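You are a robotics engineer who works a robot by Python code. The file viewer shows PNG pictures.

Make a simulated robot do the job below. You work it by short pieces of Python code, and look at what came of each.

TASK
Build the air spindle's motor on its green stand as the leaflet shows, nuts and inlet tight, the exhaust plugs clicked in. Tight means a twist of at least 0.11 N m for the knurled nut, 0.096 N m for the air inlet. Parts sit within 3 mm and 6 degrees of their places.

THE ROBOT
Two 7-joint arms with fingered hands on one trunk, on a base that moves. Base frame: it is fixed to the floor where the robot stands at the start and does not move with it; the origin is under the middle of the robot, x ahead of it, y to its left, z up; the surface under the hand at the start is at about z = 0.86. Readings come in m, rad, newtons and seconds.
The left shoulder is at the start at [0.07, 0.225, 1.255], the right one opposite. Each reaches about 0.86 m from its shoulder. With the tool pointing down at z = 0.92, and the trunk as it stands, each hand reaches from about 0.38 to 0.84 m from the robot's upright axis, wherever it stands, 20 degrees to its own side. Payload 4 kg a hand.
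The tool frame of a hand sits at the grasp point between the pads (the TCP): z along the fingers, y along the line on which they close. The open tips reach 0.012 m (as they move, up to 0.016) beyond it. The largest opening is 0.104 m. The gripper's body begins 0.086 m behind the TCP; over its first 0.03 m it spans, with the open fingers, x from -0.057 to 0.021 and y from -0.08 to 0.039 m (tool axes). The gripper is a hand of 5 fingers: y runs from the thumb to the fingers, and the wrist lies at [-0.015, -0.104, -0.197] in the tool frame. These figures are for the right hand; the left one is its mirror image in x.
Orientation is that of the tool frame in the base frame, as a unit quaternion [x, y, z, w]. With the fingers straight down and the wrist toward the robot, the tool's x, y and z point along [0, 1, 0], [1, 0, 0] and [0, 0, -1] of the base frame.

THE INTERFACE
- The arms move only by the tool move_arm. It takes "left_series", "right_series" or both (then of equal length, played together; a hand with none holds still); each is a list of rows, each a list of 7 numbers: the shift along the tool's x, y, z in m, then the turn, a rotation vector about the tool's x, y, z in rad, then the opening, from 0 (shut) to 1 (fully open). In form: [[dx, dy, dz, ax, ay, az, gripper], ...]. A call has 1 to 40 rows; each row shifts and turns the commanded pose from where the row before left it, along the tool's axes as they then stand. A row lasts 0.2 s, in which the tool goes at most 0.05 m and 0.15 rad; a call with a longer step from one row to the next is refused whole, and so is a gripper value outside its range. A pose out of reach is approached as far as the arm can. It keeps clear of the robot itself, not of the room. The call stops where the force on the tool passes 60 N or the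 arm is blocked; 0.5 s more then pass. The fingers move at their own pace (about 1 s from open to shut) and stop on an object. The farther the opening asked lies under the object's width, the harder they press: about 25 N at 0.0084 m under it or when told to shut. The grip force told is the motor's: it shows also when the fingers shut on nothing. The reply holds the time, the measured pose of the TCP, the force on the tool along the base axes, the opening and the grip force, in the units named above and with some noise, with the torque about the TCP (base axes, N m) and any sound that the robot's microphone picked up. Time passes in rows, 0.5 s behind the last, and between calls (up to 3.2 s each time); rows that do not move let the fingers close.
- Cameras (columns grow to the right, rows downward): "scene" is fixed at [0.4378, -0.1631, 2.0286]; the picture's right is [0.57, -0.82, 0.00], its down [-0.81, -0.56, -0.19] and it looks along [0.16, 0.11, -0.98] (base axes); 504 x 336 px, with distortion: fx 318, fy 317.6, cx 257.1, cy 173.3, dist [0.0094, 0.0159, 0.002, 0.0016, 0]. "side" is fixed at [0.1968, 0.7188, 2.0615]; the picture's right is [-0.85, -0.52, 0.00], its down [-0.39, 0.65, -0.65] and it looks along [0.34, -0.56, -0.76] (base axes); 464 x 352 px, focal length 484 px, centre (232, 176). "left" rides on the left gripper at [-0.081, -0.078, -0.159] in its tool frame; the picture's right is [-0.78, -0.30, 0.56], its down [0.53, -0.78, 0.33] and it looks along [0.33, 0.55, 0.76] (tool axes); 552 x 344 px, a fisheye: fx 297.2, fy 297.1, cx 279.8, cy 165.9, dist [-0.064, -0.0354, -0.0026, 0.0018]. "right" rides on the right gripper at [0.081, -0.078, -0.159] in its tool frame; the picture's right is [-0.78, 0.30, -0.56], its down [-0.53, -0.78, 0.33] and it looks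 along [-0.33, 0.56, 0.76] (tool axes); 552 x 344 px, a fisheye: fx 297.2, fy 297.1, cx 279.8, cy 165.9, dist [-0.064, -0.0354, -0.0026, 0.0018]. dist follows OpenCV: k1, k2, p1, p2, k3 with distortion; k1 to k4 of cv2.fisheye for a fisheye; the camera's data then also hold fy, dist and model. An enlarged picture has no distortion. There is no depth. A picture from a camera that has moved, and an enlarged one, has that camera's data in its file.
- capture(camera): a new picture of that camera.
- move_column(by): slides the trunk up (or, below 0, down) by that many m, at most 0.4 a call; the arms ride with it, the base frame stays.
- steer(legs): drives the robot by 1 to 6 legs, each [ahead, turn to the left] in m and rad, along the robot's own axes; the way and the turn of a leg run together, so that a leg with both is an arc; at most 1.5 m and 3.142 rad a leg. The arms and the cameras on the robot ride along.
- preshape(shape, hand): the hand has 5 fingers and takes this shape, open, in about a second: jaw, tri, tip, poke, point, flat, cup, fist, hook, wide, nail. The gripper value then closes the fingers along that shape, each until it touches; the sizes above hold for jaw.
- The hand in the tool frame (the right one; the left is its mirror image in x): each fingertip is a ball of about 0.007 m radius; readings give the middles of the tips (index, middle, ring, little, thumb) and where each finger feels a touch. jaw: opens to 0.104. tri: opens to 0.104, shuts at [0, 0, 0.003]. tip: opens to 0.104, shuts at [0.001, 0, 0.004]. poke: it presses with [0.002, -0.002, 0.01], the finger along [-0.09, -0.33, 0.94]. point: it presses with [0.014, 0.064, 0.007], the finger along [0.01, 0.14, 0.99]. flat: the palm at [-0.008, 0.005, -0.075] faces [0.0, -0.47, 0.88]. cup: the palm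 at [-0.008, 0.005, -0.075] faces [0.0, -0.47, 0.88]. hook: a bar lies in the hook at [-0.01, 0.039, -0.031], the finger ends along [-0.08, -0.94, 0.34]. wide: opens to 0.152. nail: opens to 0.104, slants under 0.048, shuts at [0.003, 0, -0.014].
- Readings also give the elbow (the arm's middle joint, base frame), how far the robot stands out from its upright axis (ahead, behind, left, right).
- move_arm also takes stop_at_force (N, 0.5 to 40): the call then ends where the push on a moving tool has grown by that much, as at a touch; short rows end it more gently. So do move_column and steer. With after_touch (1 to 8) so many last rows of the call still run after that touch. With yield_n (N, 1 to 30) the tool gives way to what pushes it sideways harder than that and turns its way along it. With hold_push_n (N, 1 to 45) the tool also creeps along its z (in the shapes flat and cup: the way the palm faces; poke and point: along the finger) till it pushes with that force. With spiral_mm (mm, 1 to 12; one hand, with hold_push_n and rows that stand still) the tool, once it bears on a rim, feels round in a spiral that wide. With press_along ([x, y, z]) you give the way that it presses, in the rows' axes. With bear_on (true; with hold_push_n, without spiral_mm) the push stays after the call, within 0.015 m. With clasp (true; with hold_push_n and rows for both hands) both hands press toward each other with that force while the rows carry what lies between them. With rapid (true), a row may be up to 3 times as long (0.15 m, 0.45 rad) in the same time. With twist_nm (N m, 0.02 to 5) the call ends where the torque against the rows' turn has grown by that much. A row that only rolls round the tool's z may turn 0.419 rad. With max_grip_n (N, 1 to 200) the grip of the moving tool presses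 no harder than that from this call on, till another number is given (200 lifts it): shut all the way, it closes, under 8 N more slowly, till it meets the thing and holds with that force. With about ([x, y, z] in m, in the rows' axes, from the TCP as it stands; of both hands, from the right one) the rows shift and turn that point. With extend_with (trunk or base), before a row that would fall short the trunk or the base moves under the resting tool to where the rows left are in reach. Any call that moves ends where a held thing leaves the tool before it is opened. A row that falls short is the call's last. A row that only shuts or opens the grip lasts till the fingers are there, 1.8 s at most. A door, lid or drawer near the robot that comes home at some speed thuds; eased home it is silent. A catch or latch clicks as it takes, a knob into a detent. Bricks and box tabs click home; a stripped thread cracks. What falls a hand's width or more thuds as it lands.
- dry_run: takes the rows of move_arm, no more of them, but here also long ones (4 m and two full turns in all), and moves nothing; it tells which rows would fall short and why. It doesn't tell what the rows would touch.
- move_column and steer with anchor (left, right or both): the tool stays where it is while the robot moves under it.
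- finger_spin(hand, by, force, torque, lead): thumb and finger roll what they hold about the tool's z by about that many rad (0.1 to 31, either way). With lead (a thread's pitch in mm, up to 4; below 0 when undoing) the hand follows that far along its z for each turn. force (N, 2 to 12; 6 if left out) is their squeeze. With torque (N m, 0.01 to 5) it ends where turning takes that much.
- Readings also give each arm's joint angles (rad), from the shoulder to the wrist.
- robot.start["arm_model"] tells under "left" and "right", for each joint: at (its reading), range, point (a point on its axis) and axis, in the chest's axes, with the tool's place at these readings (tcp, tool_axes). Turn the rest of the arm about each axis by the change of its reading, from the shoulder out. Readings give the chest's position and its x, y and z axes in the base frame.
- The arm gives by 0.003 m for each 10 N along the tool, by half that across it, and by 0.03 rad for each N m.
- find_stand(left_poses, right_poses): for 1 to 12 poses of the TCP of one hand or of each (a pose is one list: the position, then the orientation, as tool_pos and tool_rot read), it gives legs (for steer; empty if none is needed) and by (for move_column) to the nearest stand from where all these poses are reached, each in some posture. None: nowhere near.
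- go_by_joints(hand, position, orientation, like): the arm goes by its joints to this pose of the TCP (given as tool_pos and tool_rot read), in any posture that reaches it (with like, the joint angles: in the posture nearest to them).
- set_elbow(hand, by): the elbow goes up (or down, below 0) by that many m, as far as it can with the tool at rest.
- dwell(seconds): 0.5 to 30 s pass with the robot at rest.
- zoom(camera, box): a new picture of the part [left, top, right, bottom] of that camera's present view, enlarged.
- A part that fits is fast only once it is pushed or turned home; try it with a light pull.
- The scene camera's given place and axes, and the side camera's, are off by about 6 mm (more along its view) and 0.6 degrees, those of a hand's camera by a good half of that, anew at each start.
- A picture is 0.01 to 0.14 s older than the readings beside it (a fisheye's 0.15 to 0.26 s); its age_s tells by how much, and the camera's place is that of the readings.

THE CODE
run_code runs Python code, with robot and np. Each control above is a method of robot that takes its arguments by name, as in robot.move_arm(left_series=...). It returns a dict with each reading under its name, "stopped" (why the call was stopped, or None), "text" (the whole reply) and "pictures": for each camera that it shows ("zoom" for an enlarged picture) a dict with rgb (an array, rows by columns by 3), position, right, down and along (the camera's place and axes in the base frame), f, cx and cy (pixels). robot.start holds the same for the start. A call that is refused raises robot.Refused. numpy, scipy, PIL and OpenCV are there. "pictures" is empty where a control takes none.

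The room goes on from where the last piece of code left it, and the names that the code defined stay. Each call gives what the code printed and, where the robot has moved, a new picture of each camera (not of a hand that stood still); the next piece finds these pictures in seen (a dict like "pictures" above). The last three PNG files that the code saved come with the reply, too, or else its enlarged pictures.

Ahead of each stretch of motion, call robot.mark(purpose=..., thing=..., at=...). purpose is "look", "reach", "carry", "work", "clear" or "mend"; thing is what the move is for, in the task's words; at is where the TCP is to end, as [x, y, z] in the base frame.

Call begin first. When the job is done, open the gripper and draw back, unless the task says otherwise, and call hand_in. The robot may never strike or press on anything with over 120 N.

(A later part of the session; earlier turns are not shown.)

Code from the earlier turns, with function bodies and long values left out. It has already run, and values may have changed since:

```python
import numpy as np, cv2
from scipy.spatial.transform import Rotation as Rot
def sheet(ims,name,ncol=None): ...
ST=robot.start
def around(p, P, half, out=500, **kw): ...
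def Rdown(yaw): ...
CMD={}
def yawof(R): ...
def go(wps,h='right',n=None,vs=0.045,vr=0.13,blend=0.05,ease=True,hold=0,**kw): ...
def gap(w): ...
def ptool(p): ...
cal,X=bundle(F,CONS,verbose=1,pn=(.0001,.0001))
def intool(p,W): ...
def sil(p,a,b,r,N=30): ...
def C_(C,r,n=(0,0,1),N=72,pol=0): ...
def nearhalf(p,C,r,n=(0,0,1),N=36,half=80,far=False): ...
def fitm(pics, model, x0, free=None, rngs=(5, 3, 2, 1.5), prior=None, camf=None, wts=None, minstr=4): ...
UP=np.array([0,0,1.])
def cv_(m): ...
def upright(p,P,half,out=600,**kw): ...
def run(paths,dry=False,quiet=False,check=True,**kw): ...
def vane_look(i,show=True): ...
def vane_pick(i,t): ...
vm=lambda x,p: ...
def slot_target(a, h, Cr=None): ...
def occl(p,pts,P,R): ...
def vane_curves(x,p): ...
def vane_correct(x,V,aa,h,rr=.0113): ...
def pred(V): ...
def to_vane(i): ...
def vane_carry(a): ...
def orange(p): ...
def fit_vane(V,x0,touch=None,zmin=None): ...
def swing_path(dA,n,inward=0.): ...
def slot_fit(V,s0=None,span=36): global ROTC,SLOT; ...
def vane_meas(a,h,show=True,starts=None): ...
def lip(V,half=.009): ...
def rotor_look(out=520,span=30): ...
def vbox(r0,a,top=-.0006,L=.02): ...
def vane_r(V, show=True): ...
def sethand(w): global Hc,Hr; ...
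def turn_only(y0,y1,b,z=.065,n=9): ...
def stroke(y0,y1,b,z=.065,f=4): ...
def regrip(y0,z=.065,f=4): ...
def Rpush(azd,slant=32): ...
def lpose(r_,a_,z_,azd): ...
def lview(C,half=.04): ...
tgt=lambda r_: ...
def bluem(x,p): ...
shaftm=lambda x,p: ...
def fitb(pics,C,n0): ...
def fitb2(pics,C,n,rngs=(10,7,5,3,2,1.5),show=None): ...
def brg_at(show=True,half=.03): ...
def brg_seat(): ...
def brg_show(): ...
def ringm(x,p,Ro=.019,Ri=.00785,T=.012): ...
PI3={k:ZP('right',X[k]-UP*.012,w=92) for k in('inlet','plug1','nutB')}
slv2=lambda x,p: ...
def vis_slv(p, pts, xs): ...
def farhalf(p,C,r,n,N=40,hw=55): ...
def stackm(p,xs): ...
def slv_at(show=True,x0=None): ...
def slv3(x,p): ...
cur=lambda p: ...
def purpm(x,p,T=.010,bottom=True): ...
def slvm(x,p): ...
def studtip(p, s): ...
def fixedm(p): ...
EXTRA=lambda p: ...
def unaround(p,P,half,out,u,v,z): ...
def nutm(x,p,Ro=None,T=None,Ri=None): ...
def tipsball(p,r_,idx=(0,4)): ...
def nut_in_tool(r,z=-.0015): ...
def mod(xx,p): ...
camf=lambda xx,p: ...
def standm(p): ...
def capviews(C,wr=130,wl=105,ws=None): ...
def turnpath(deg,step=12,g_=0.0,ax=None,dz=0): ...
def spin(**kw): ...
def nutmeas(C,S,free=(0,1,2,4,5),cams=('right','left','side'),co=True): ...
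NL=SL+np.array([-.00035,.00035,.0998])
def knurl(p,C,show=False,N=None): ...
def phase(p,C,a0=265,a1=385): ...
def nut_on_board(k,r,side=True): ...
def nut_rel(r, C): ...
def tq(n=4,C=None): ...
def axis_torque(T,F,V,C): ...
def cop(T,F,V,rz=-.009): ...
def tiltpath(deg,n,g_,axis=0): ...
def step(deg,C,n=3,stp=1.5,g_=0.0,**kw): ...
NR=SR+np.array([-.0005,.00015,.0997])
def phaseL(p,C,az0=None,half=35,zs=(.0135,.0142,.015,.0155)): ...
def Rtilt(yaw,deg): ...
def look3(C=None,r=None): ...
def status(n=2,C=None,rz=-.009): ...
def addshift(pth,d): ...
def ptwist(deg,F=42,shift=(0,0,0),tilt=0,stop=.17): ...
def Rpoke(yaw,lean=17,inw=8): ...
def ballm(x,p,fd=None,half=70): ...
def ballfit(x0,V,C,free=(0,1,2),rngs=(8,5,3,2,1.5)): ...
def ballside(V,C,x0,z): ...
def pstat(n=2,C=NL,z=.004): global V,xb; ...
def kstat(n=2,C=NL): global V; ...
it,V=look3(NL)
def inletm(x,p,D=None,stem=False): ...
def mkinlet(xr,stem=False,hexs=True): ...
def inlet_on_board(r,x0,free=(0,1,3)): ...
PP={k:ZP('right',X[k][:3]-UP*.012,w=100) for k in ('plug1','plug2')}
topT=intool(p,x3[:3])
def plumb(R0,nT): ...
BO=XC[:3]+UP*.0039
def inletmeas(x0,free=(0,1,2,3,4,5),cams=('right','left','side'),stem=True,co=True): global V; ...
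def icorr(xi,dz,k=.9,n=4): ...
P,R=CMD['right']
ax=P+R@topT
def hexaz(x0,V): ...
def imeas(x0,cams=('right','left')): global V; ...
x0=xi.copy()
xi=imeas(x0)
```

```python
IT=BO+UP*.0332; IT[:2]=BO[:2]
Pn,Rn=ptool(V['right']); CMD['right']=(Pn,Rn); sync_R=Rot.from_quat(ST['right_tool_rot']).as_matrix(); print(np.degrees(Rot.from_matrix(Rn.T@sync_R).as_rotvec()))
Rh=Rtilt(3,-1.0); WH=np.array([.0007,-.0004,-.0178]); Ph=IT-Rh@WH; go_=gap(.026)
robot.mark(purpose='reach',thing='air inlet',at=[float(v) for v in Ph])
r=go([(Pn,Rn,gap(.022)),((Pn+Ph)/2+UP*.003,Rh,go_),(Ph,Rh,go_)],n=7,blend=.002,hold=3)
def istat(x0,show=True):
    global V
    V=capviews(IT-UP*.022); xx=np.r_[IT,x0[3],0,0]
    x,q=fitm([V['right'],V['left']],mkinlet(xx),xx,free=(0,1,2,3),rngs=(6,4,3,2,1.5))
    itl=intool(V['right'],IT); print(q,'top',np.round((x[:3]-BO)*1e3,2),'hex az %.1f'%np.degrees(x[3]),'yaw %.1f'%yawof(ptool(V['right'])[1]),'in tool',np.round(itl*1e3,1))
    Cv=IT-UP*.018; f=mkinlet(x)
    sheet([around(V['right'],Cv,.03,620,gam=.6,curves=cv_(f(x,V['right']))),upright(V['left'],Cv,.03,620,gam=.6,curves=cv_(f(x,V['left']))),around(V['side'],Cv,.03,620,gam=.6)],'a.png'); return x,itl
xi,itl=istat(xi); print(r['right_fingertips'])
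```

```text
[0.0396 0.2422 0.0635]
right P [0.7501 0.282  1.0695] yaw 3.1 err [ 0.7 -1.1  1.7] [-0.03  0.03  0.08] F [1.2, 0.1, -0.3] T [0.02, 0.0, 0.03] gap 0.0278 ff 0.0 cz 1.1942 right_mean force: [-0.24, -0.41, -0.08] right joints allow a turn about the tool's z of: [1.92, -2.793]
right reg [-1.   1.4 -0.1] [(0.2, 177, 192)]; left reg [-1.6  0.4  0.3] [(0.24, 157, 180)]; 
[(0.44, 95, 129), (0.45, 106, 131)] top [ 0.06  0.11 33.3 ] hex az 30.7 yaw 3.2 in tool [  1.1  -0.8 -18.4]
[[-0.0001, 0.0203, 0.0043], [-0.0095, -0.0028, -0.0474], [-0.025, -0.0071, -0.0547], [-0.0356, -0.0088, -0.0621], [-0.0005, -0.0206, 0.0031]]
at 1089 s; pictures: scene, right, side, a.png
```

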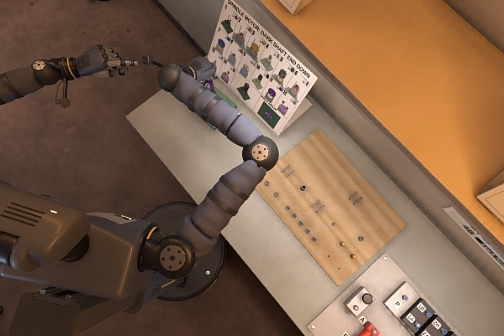

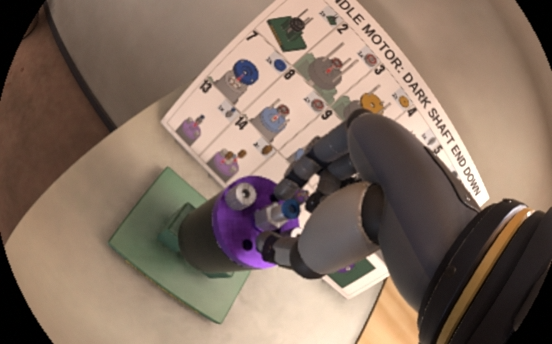

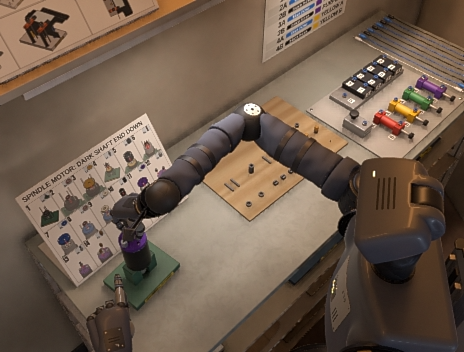

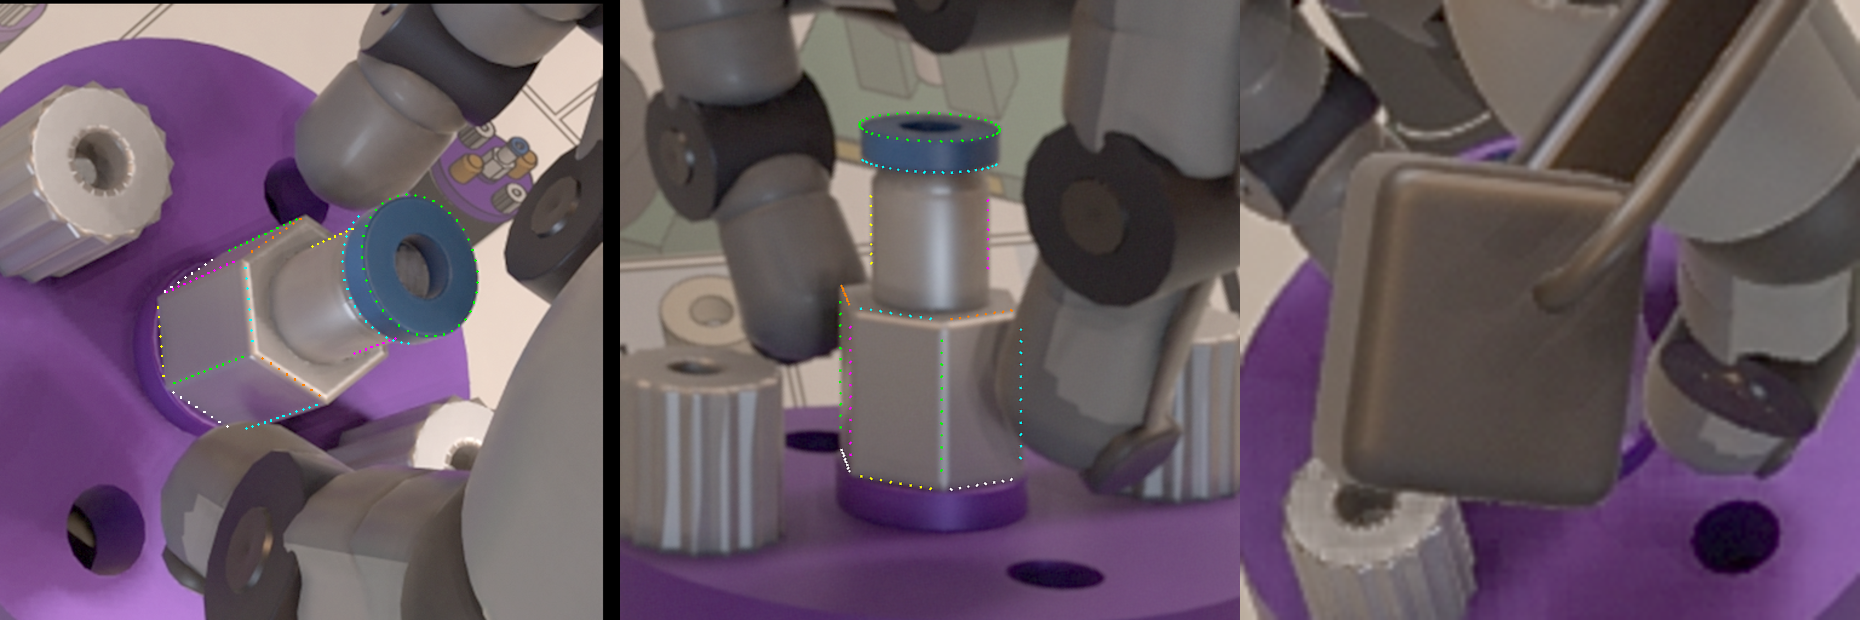

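```python
robot.mark(purpose='work',thing='air inlet',at=[float(v) for v in Ph])
P,R=CMD['right']; d=R@np.array([.0004,-.0003,-.0003])
r=run({'right':[(P+d,R,0.)]*4},max_grip_n=22,check=False)
def itwist(deg,stp=4,n=3,shift=(0,0,0),**kw):
    global xi,itl
    P,R=CMD['right']; ax=P+R@np.array([itl[0],itl[1],.003])
    r=run({'right':addshift(turnpath(deg,step=stp,g_=0.,ax=ax),shift)},check=False,**kw)
    T1,F1=tq(n); xi,itl=istat(xi); print('axis T %.3f'%axis_torque(T1,F1,V,IT),'Ft',np.round(ptool(V['right'])[1].T@F1,1)); return r
itl=np.array([.0007,-.0005,-.018])
r=itwist(-25,twist_nm=.15)
```

```text
right P [0.7507 0.2838 1.0695] yaw 3.1 err [1.6 0.3 1.4] [-0.03  0.03  0.08] F [0.5, 0.8, -0.7] T [-0.01, 0.01, 0.04] gap 0.0132 ff 22.1 cz 1.1942 right_mean force: [0.71, 0.37, 0.26] right_touch: [[-0.0001, 0.0088, 0.0026], -, -, -, [0.0013, -0.0101, 0.0027]] right joints allow a turn about the tool's z of: [1.92, -2.793]
right P [0.7485 0.2806 1.0688] yaw -22.3 err [-0.3 -2.7  0.7] [ 0.   -0.16 -0.27] F [-2.1, -0.6, 0.3] T [-0.04, -0.01, 0.01] gap 0.0125 ff 13.2 cz 1.1929 right_touch: [[0.0029, 0.0078, 0.0037], -, -, -, [-0.0003, -0.0091, 0.0033]] right joints allow a turn about the tool's z of: [1.396, -3.142]
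Tz [ 0.02 -0.01  0.  ] mean [0.003 0.013 0.003] F [-2.2 -3.7 -0.3] tips [0.0008, 0.011, 0.0028] [-0.0004, -0.0133, 0.0029] ff 22.0 [[0.0022, 0.0079, 0.0026], None, None, None, [-0.0006, -0.009, 0.0032]]
right reg [-2.5  0.1 -0.4] [(0.18, 183, 195)]; left reg [-1.4 -0.5  0.5] [(0.2, 162, 184)]; 
[(0.51, 71, 103), (0.32, 50, 69)] top [ 0.13  0.02 33.31] hex az 27.3 yaw -22.0 in tool [  2.5  -0.3 -18.2]
axis T -0.001 Ft [-4.2 -0.6  0.3]
at 1094 s; pictures: scene, right, side, a.png
```

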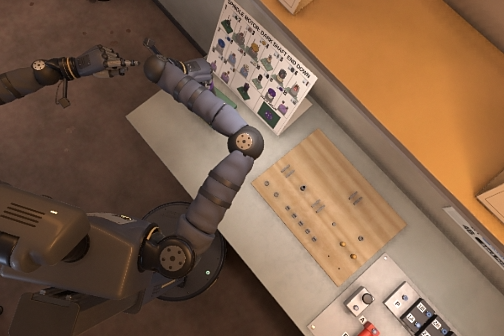

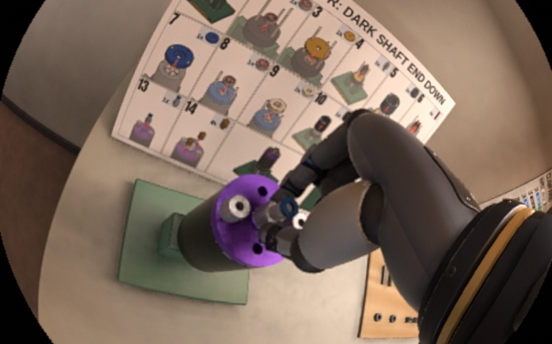

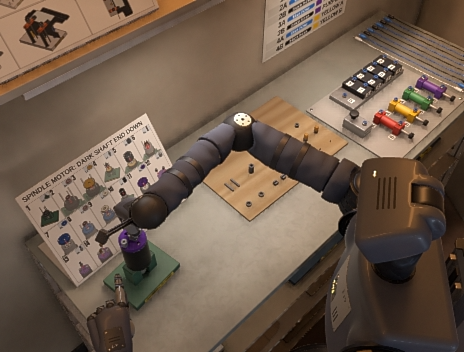

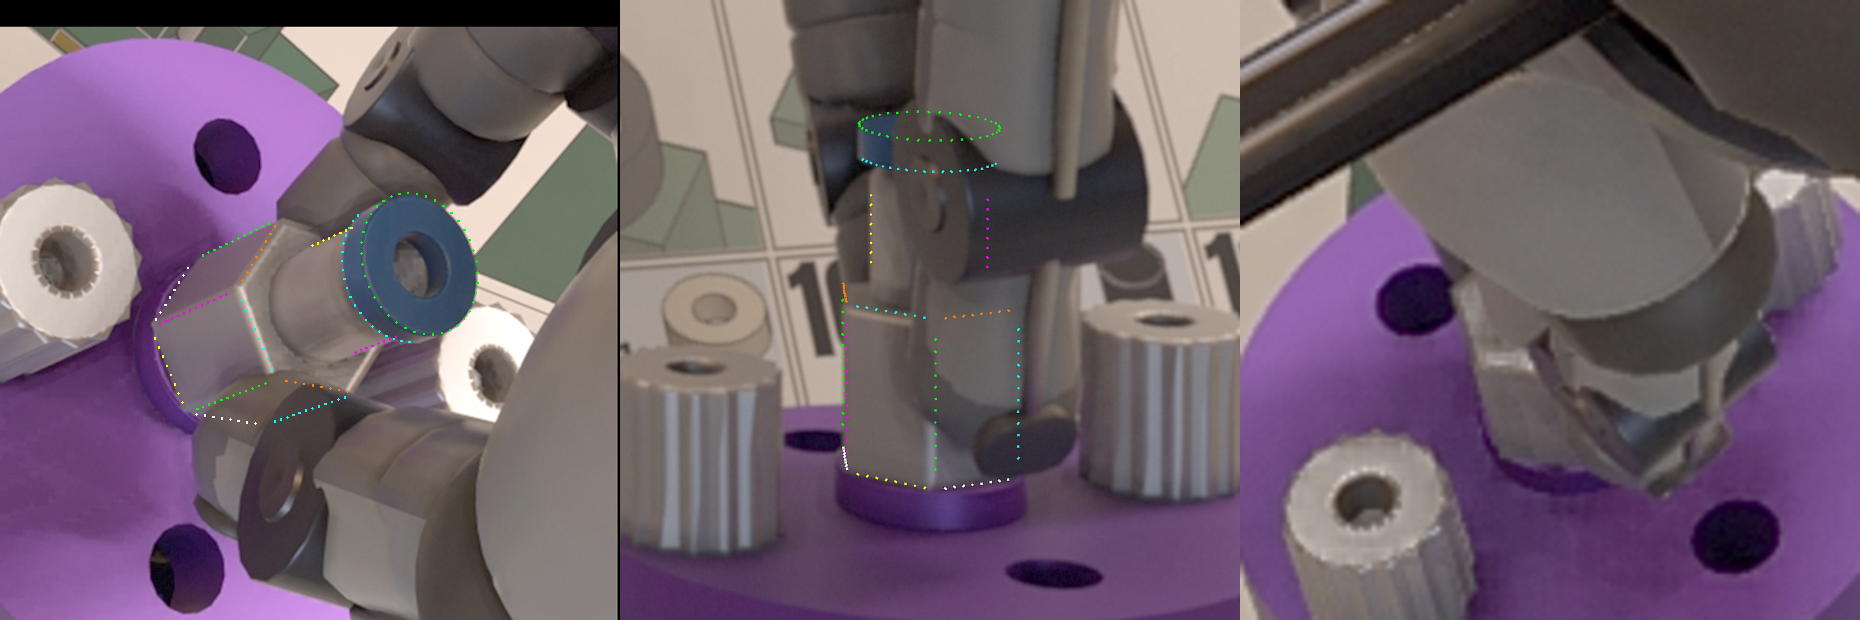

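```python
robot.mark(purpose='mend',thing='air inlet',at=[float(v) for v in IT-UP*.005])
P,R=CMD['right']; go_=gap(.024)
YI=np.degrees(xi[3])+30+2
Rh=Rtilt(YI,-2.5); WN=np.array([.0007,-.0004,-.0052]); Ph=IT-Rh@WN
pth=[(P,R,go_),(P+UP*.002,R,go_),(P+UP*.007,R,go_)]
r=run({'right':pth},check=False,quiet=True)
P1=CMD['right'][0]
r=go([(P+UP*.013,Rdown(-10),go_),(Ph,Rh,go_)],vs=.006,vr=.14,blend=.002,hold=3)
xi,itl=istat(xi); print(r['right_fingertips'])
```

```text
right P [0.7508 0.2831 1.0816] yaw 59.0 err [ 1.2 -0.8  1.2] [ 0.18 -0.19 -0.34] F [0.0, -0.1, 0.1] T [0.02, 0.01, -0.02] gap 0.0255 ff 0.1 cz 1.1924 right_mean force: [-0.15, 0.17, 0.1] right joints allow a turn about the tool's z of: [2.793, -1.745]
right reg [-1.4  0.5  0.1] [(0.22, 182, 202)]; left reg [-1.5  0.2  1.6] [(0.27, 153, 180)]; 
[(0.21, 101, 123), (0.52, 102, 149)] top [-0.01  0.12 33.31] hex az 23.9 yaw 59.3 in tool [ 1.  -0.4 -5.1]
[[-0.0001, 0.019, 0.004], [-0.0076, -0.0043, -0.0484], [-0.0251, -0.0077, -0.0559], [-0.0361, -0.0077, -0.0616], [-0.0004, -0.0195, 0.0027]]
at 1100 s; pictures: scene, right, side, a.png
```

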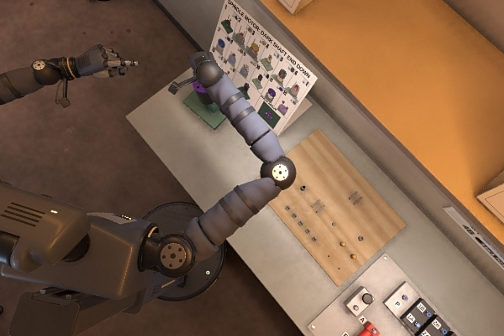

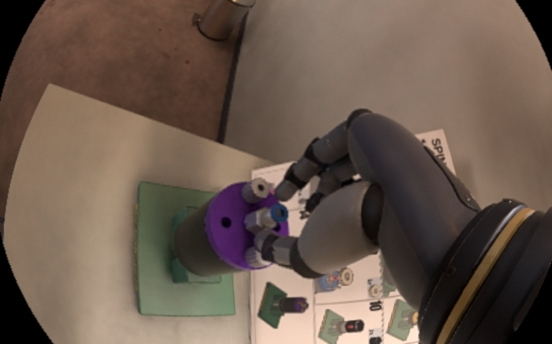

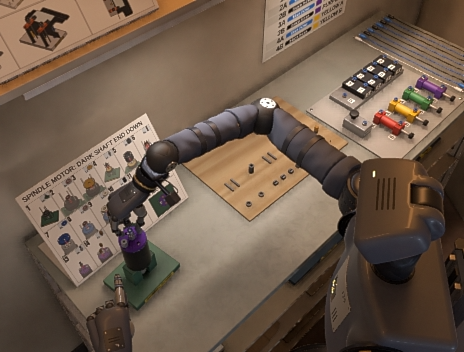

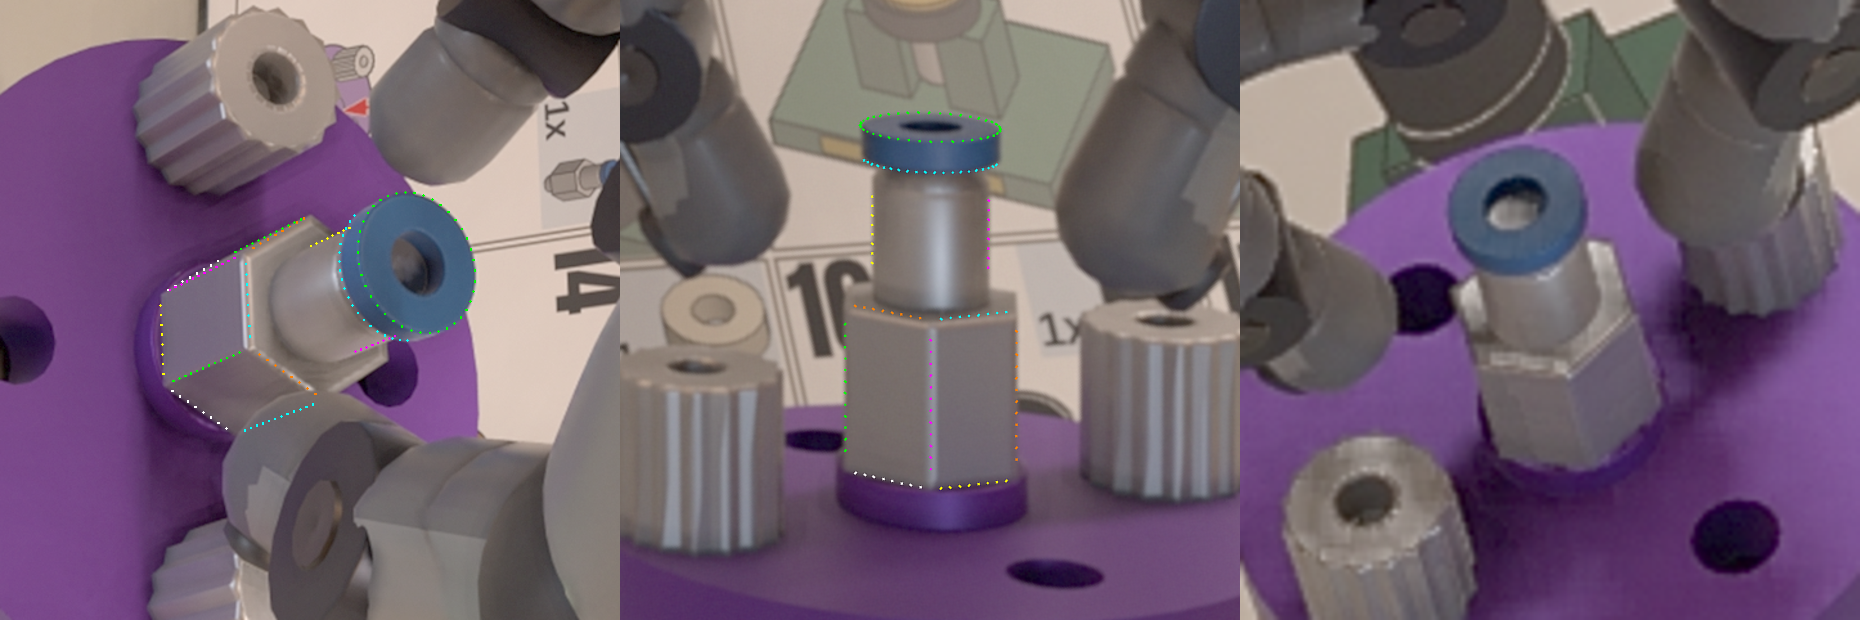

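```python
robot.mark(purpose='work',thing='air inlet',at=[float(v) for v in IT-UP*.008])
P,R=CMD['right']; d=R@np.array([.0003,0,0])
r=run({'right':[(P+d,R,0.)]*4},max_grip_n=8,check=False)
P,R=CMD['right']
r=run({'right':addshift([(P,R,0.)]*9,[0,-.001,0])},hold_push_n=20,bear_on=True,check=False)
def ist(n=2):
    global xi,itl
    T1,F1=tq(n); xi,itl=istat(xi); P,R=ptool(V['right']); c,Ft=cop(T1,F1,V,IT[2]-.0166-P[2])
    print('cop-axis',np.round(c-(itl+R.T@(-UP*.0166))[:2]*1e3,1),'F',np.round(F1,1),'Ft',np.round(Ft,1),'axis T %.3f'%axis_torque(T1,F1,V,IT)); return F1
F1=ist()
```

```text
right P [0.7509 0.283  1.0812] yaw 59.0 err [ 1.6 -1.1  0.8] [ 0.18 -0.19 -0.34] F [0.4, -0.8, 1.0] T [0.02, 0.05, 0.02] gap 0.0101 ff 7.8 cz 1.1924 right_mean force: [0.42, -0.66, -0.38] right_touch: [[0.0006, 0.005, 0.003], -, -, -, [0.0021, -0.0059, 0.0018]] right joints allow a turn about the tool's z of: [2.793, -1.745]
right P [0.7499 0.2834 1.0769] yaw 59.0 err [0. 0. 0.] [0. 0. 0.] F [-0.1, -0.6, 20.2] T [0.01, 0.01, 0.0] gap 0.0101 ff 8.6 cz 1.1915 right_still pressing with: 20 right_touch: [[0.0013, 0.0058, 0.0058], -, -, -, [0.0006, -0.0074, 0.0042]] right joints allow a turn about the tool's z of: [2.967, -1.745]
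Tz [ 0.02 -0.01] mean [ 0.03  -0.01   0.005] F [ 0.  -0.3 19.7] tips [0.0011, 0.0091, 0.0032] [-0.0014, -0.0103, 0.0018] ff 8.1 [[0.0016, 0.0062, 0.0059], None, None, None, [-0.0004, -0.0071, 0.0048]]
right reg [-0.7  0.6  0.3] [(0.19, 158, 172)]; left reg [-2.  -0.4  1. ] [(0.21, 158, 178)]; 
[(0.29, 95, 120), (0.45, 99, 107)] top [-0.01  0.14 33.38] hex az 23.8 yaw 59.2 in tool [ 0.2 -0.3 -9.7]
cop-axis [0.2 2.5] F [ 0.  -0.3 19.7] Ft [ -0.2   1.  -19.7] axis T 0.005
at 1105 s; pictures: scene, right, side, a.png
```

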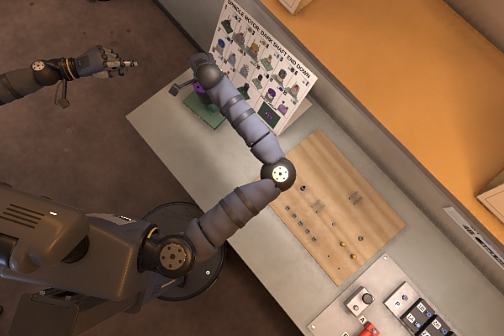

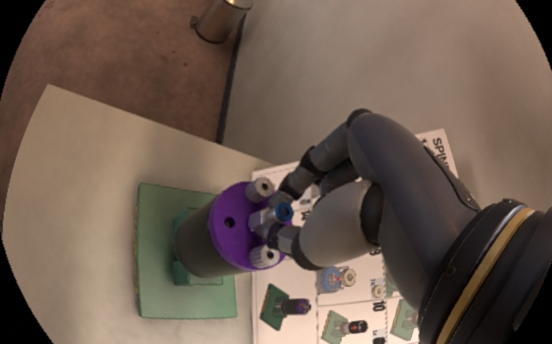

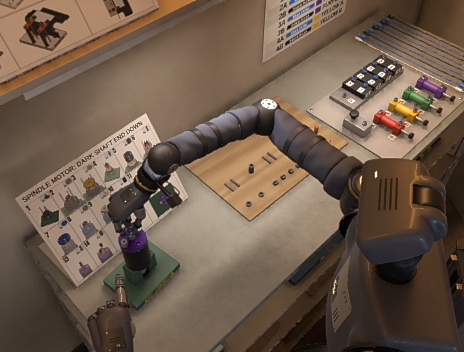

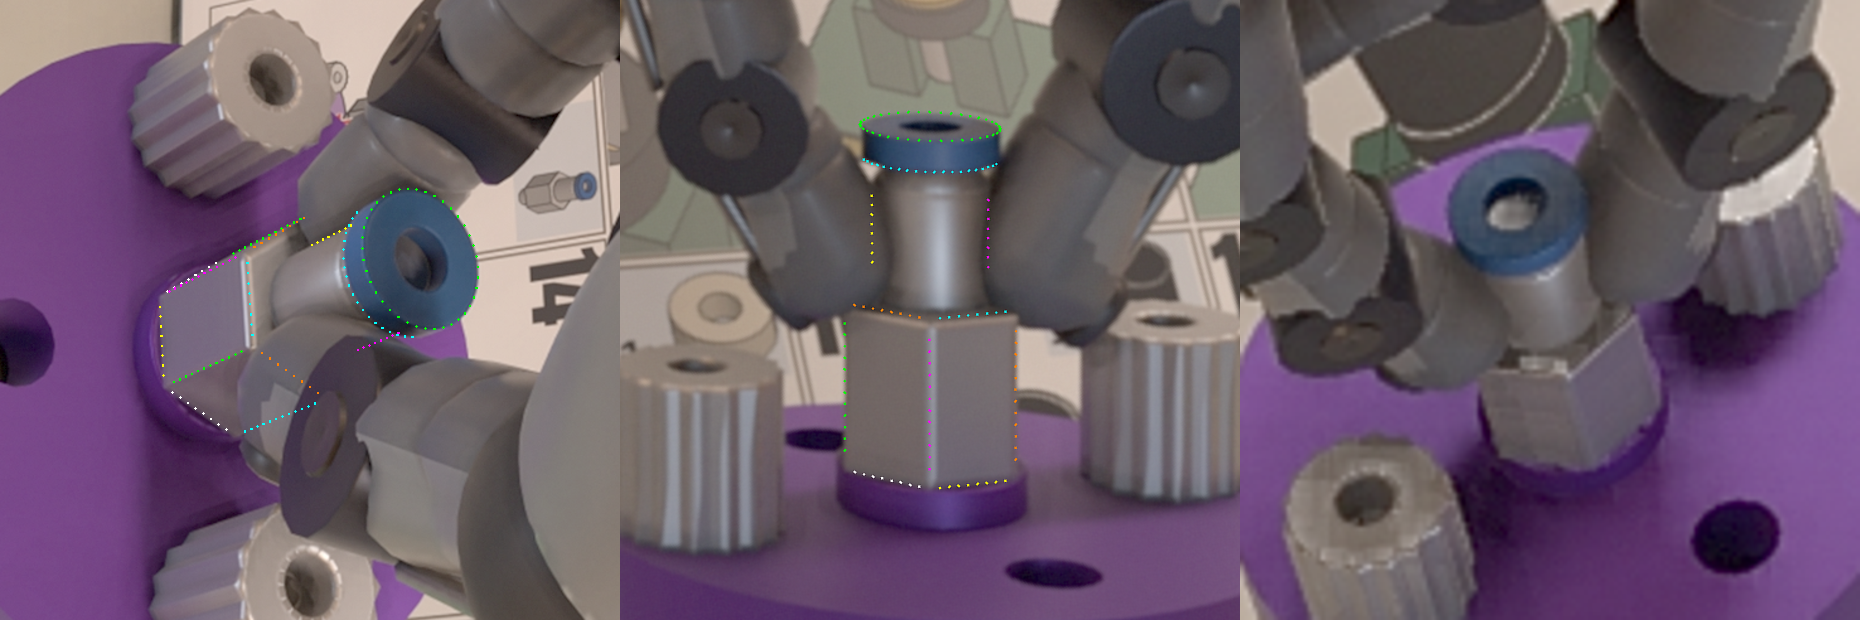

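```python
P,R=CMD['right']
pth=addshift([(P,R,0.)]*5,[0,-.0016,0]); pth+=[pth[-1]]
r=run({'right':pth},hold_push_n=38,bear_on=True,check=False)
def roll(deg,n,F=38,g_=0.,shift=(0,0,0),**kw):
    P,R=CMD['right']; pth=[(P,R@Rot.from_euler('z',deg*(i+1)/n,degrees=True).as_matrix(),g_) for i in range(n)]
    return run({'right':addshift(pth,shift)},hold_push_n=F,bear_on=True,check=False,**kw)
if np.hypot(*r['right_force'][:2])<5 and r['right_touch'][0] and r['right_touch'][4]:
    r=roll(30,4,twist_nm=.16)
    xi[3]-=np.radians(10)
F1=ist(3)
```

```text
right P [0.7503 0.2852 1.076 ] yaw 59.0 err [0. 0. 0.] [0. 0. 0.] F [1.7, 0.1, 37.0] T [0.07, -0.02, -0.02] gap 0.0108 ff 7.8 cz 1.1914 right_still pressing with: 38 right_touch: [[0.0, 0.006, 0.0055], -, -, -, [-0.0003, -0.0086, 0.0051]] right joints allow a turn about the tool's z of: [2.967, -1.92]
right P [0.7497 0.2859 1.0765] yaw 29.5 err [0. 0. 0.] [-0.06 -0.03  0.52] F [0.1, 2.2, 38.5] T [0.09, -0.06, 0.15] gap 0.0105 ff 8.1 cz 1.192 right_still pressing with: 38 right_touch: [[0.0011, 0.0062, 0.0075], -, -, -, [-0.0047, -0.0097, 0.0044]] right joints allow a turn about the tool's z of: [2.443, -2.443]
Tz [0.1  0.13 0.13] mean [ 0.11 -0.1   0.12] F [ 0.5  3.  37.1] tips [0.0019, 0.0052, 0.0022] [-0.0058, -0.01, 0.0009] ff 7.8 [[0.0011, 0.0065, 0.0082], None, None, None, [-0.006, -0.0096, 0.0045]]
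right reg [-1.9  1.8 -0.7] [(0.23, 161, 180)]; left reg [-0.9 -0.4  0.6] [(0.22, 163, 182)]; 
[(0.51, 93, 117), (0.37, 101, 116)] top [-0.15  0.21 33.47] hex az 20.7 yaw 29.5 in tool [ -2.   -0.6 -10.9]
cop-axis [3.1 4.9] F [ 0.5  3.  37.1] Ft [  3.4   4.7 -36.8] axis T 0.119
at 1109 s; pictures: scene, right, side, a.png
```

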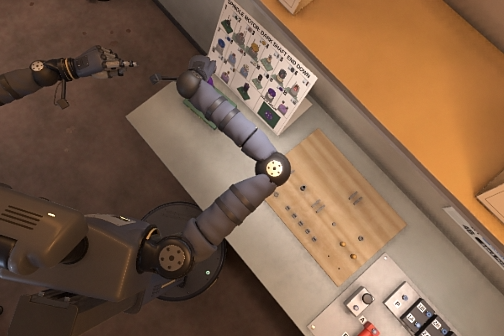

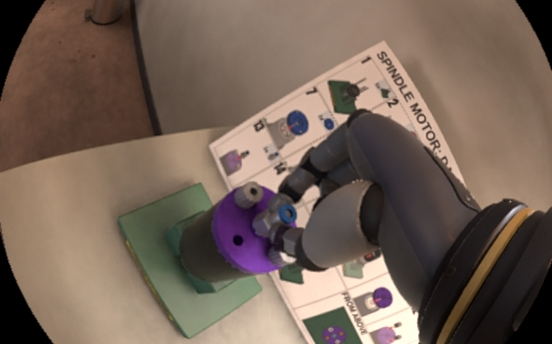

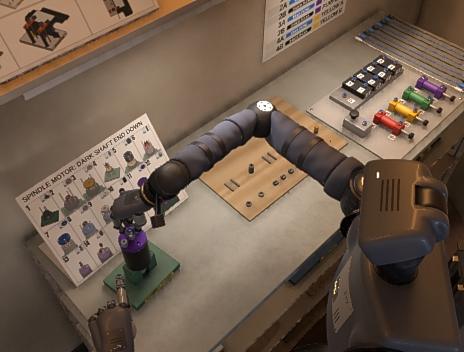

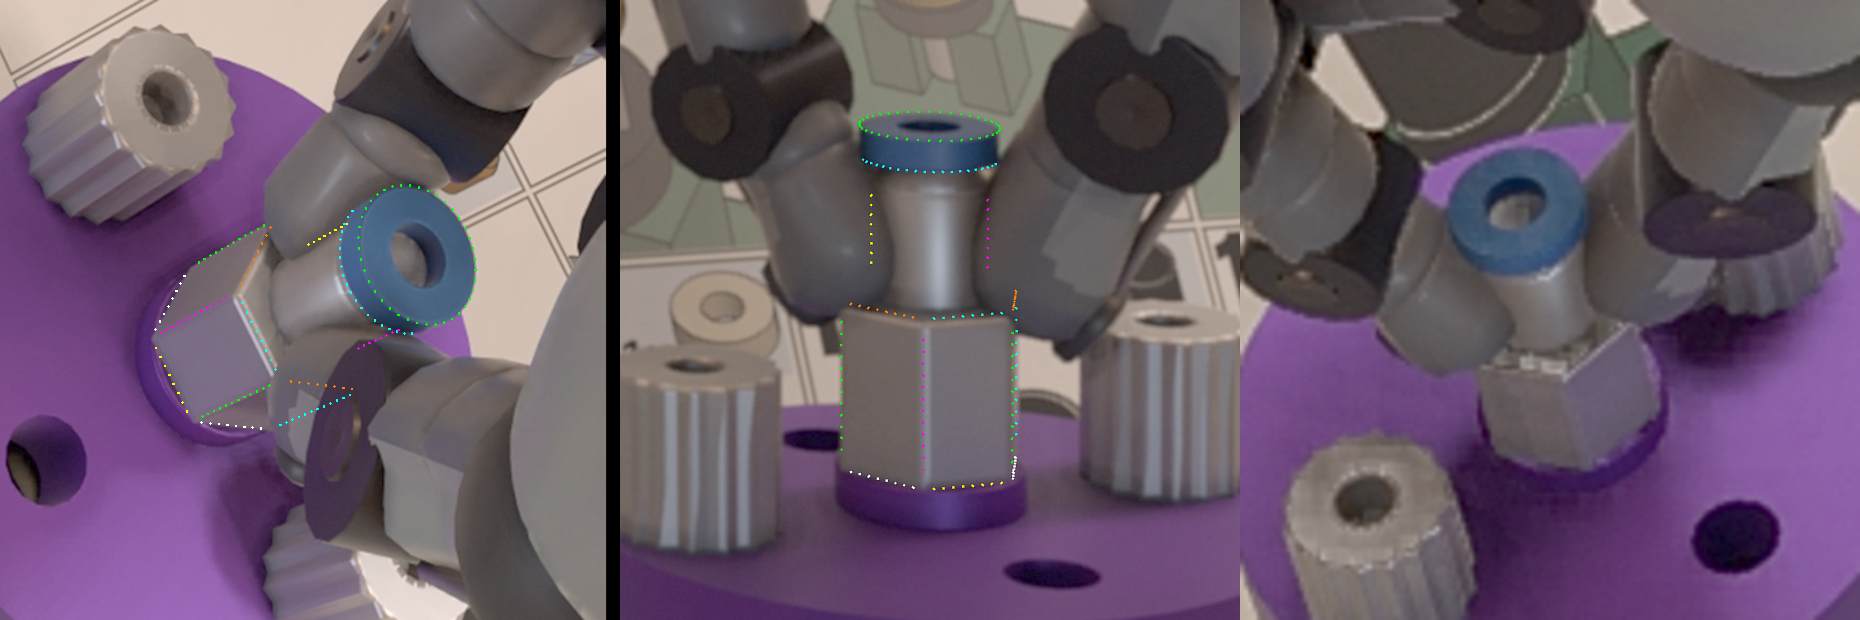

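```python
F1=ist(5)
```

```text
Tz [0.07 0.12 0.1  0.13 0.1 ] mean [ 0.088 -0.108  0.104] F [ 0.6  3.1 37. ] tips [0.0019, 0.0052, 0.0022] [-0.0058, -0.01, 0.0009] ff 7.7 [[0.0009, 0.0055, 0.0083], None, None, None, [-0.0048, -0.0085, 0.0034]]
right reg [-1.9  1.7 -0.6] [(0.24, 159, 181)]; left reg [-0.8 -0.4  0.6] [(0.22, 162, 183)]; 
[(0.51, 82, 121), (0.35, 96, 122)] top [-0.1   0.15 33.42] hex az 20.5 yaw 29.5 in tool [ -2.   -0.6 -10.9]
cop-axis [2.5 4.8] F [ 0.6  3.1 37. ] Ft [  3.4   4.8 -36.7] axis T 0.103
at 1112 s; pictures: scene, side, a.png
```

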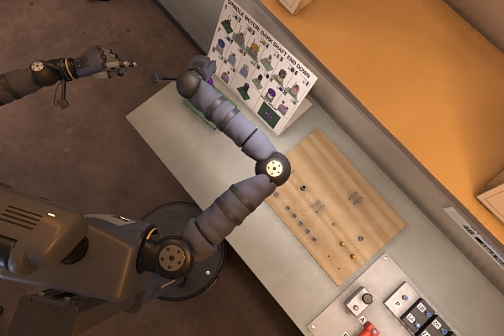

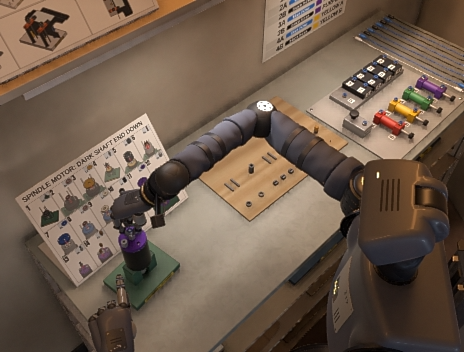

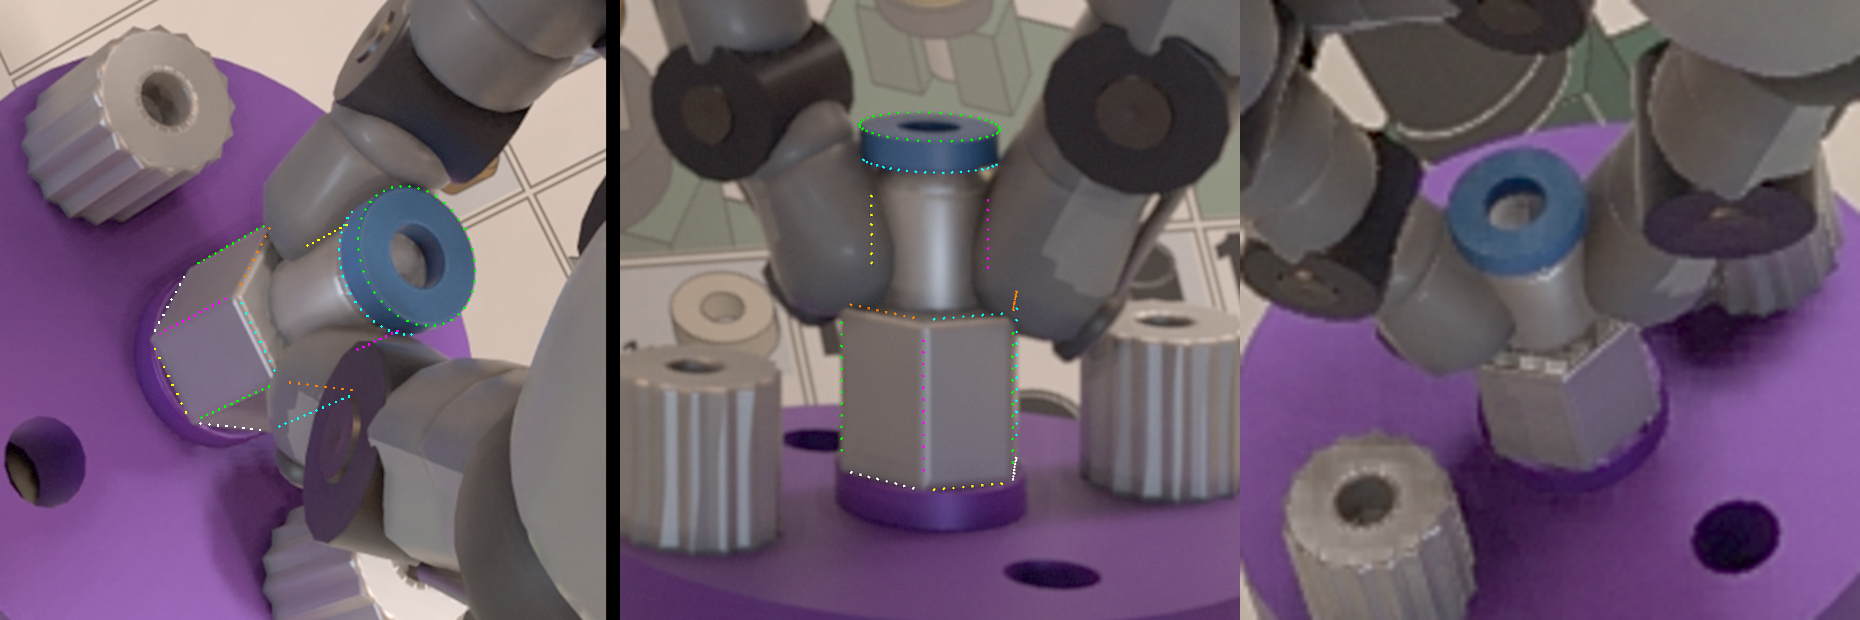

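```python
r=roll(9,1,F=41)
F1=ist(4)
```

```text
right P [0.7502 0.2863 1.0765] yaw 20.5 err [0. 0. 0.] [-0.13 -0.29  0.53] F [2.0, 1.6, 39.4] T [0.0, -0.12, 0.13] gap 0.0103 ff 8.3 cz 1.1921 right_still pressing with: 41 right_touch: [[0.0, 0.0047, 0.0089], -, -, -, [-0.0057, -0.0085, 0.0051]] right joints allow a turn about the tool's z of: [2.269, -2.618]
Tz [0.17 0.08 0.1  0.13] mean [ 0.022 -0.082  0.12 ] F [ 1.5  2.8 40. ] tips [0.0019, 0.0052, 0.0022] [-0.0062, -0.0086, 0.0011] ff 7.7 [[0.0002, 0.0053, 0.0083], None, None, None, [-0.006, -0.0093, 0.0055]]
right reg [-1.2 -0.1 -0.4] [(0.2, 165, 188)]; left reg [-0.9 -0.3  0.6] [(0.25, 162, 180)]; 
[(0.34, 65, 95), (0.31, 87, 107)] top [-0.05  0.02 33.37] hex az 17.1 yaw 20.5 in tool [ -2.   -1.  -10.9]
cop-axis [1.9 3.5] F [ 1.5  2.8 40. ] Ft [  3.8   5.2 -39.6] axis T 0.118
at 1114 s; pictures: scene, right, side, a.png
```

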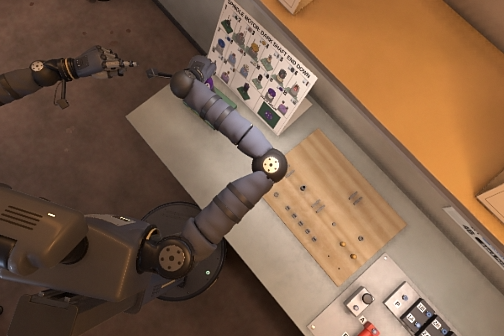

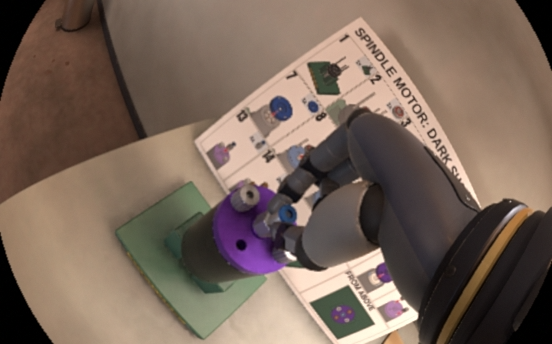

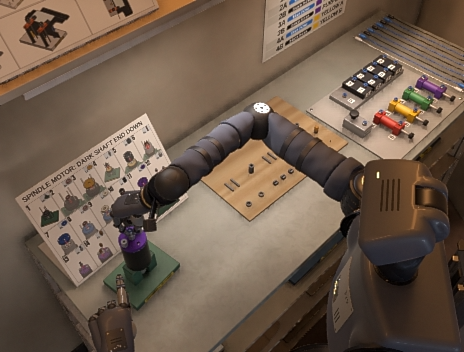

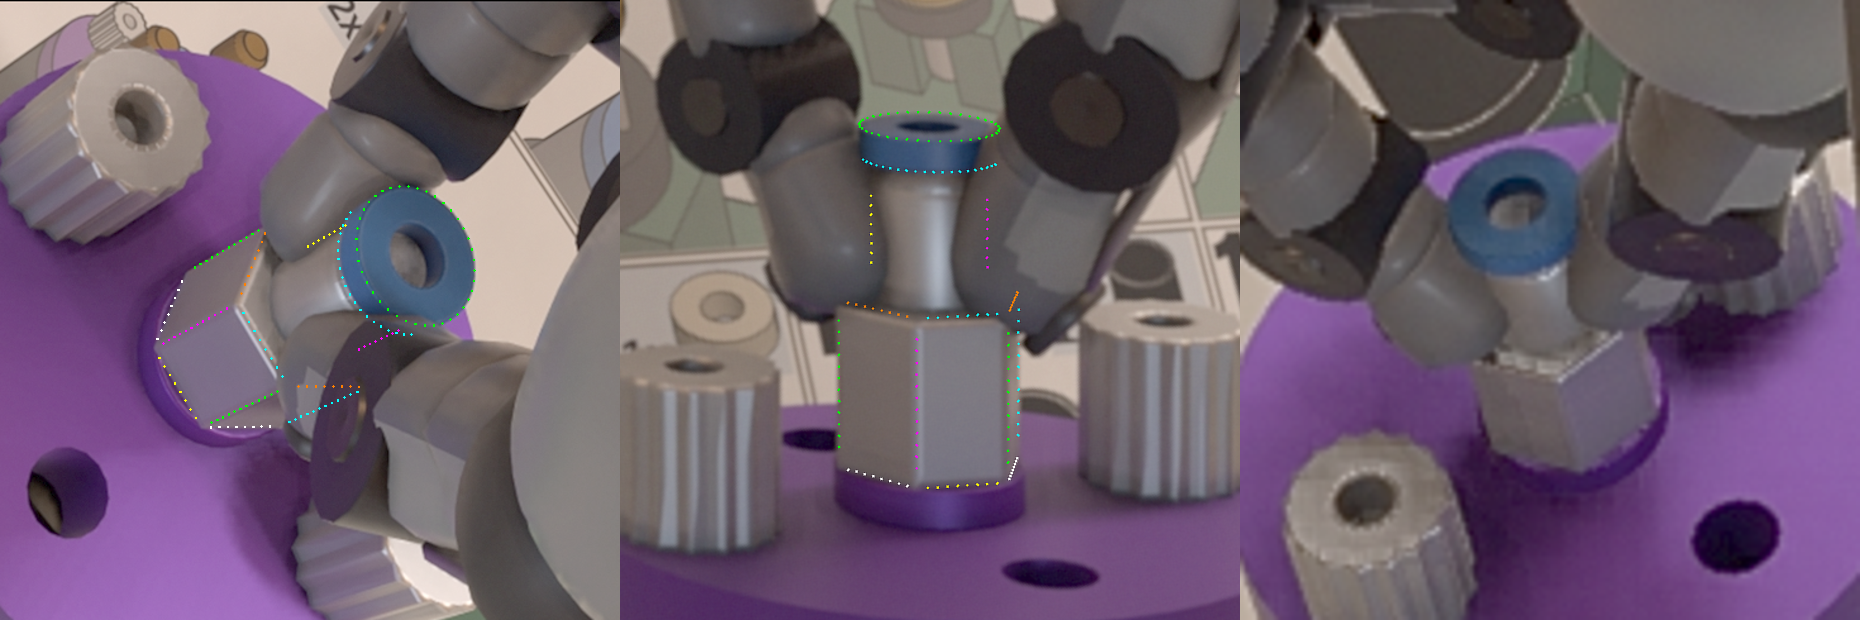

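```python
robot.mark(purpose='clear',thing='air inlet',at=[float(v) for v in IT+UP*.02])
P,R=CMD['right']; go_=gap(.027)
pth=[(P+UP*z,R,gg) for z,gg in ((.007,0.),(.014,0.),(.020,0.),(.024,go_),(.028,go_),(.034,go_),(.042,go_),(.050,go_),(.057,go_),(.062,go_))]
r=run({'right':pth},check=False)
xi,itl=istat(xi); print(phaseL(V['left'],NL),phaseL(V['left'],NR))
DP=dict(rt=.0055,ch=.002,rb=.0075,hb=.021,rs=.0039,ls=.007)
def mkplug(stem=False,bottom=True):
    def f(x,p):
        D=dict(DP)
        if len(x)>6: D=dict(D,rt=x[6],ch=x[7],rb=x[8],hb=x[9])
        if len(x)>10: D=dict(D,rs=x[10],ls=x[11])
        n=np.array([x[4],x[5],1.]); n/=np.linalg.norm(n); C=x[:3]
        m=[C_(C,D['rt'],n,36),nearhalf(p,C-n*D['ch'],D['rb'],n,24,75,True)] if p['cam']!='left' else [C_(C,D['rt'],n,36)]
        m+=sil(p,C-n*(D['ch']+.001),C-n*(D['hb']-.002),D['rb'],12)
        if bottom: m.append(nearhalf(p,C-n*D['hb'],D['rb'],n,20,70))
        if stem: Bo=C-n*D['hb']; m+=sil(p,Bo-n*.0025,Bo-n*(D['ls']-.001),D['rs'],6)+[nearhalf(p,Bo-n*D['ls'],D['rs'],n,14,60)]
        return m
    return f
f=mkplug(); ims=[]
for k,pp_ in (('plug1',PI3['plug1']),('plug1',PP['plug1']),('plug2',PP['plug2'])):
    x0=np.r_[X[k][:3],0,0,0]; ims.append(around(pp_,X[k][:3]-UP*.012,.025,620,gam=.6,curves=cv_(f(x0,pp_))))
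sheet(ims,'b.png')
```

```text
right P [0.7531 0.2837 1.1081] yaw 20.2 err [  2.9  -2.6 -30.4] [-1.6   1.6   0.21] F [0.1, -0.7, -0.1] T [0.01, 0.04, 0.0] gap 0.0269 ff 0.0 cz 1.1938 right joints allow a turn about the tool's z of: [2.094, -2.269]
right reg [-1.9  0.9  0.9] [(0.17, 189, 204)]; left reg [-2.2 -0.   1.2] [(0.22, 163, 179)]; 
[(0.49, 93, 129), (0.28, 120, 136)] top [ 0.09  0.02 33.37] hex az 17.8 yaw 20.2 in tool [ 0.1 -4.3 22.8]
(13.0, 207) (18.9, 460)
at 1117 s; pictures: scene, right, left, side, a.png, b.png
```

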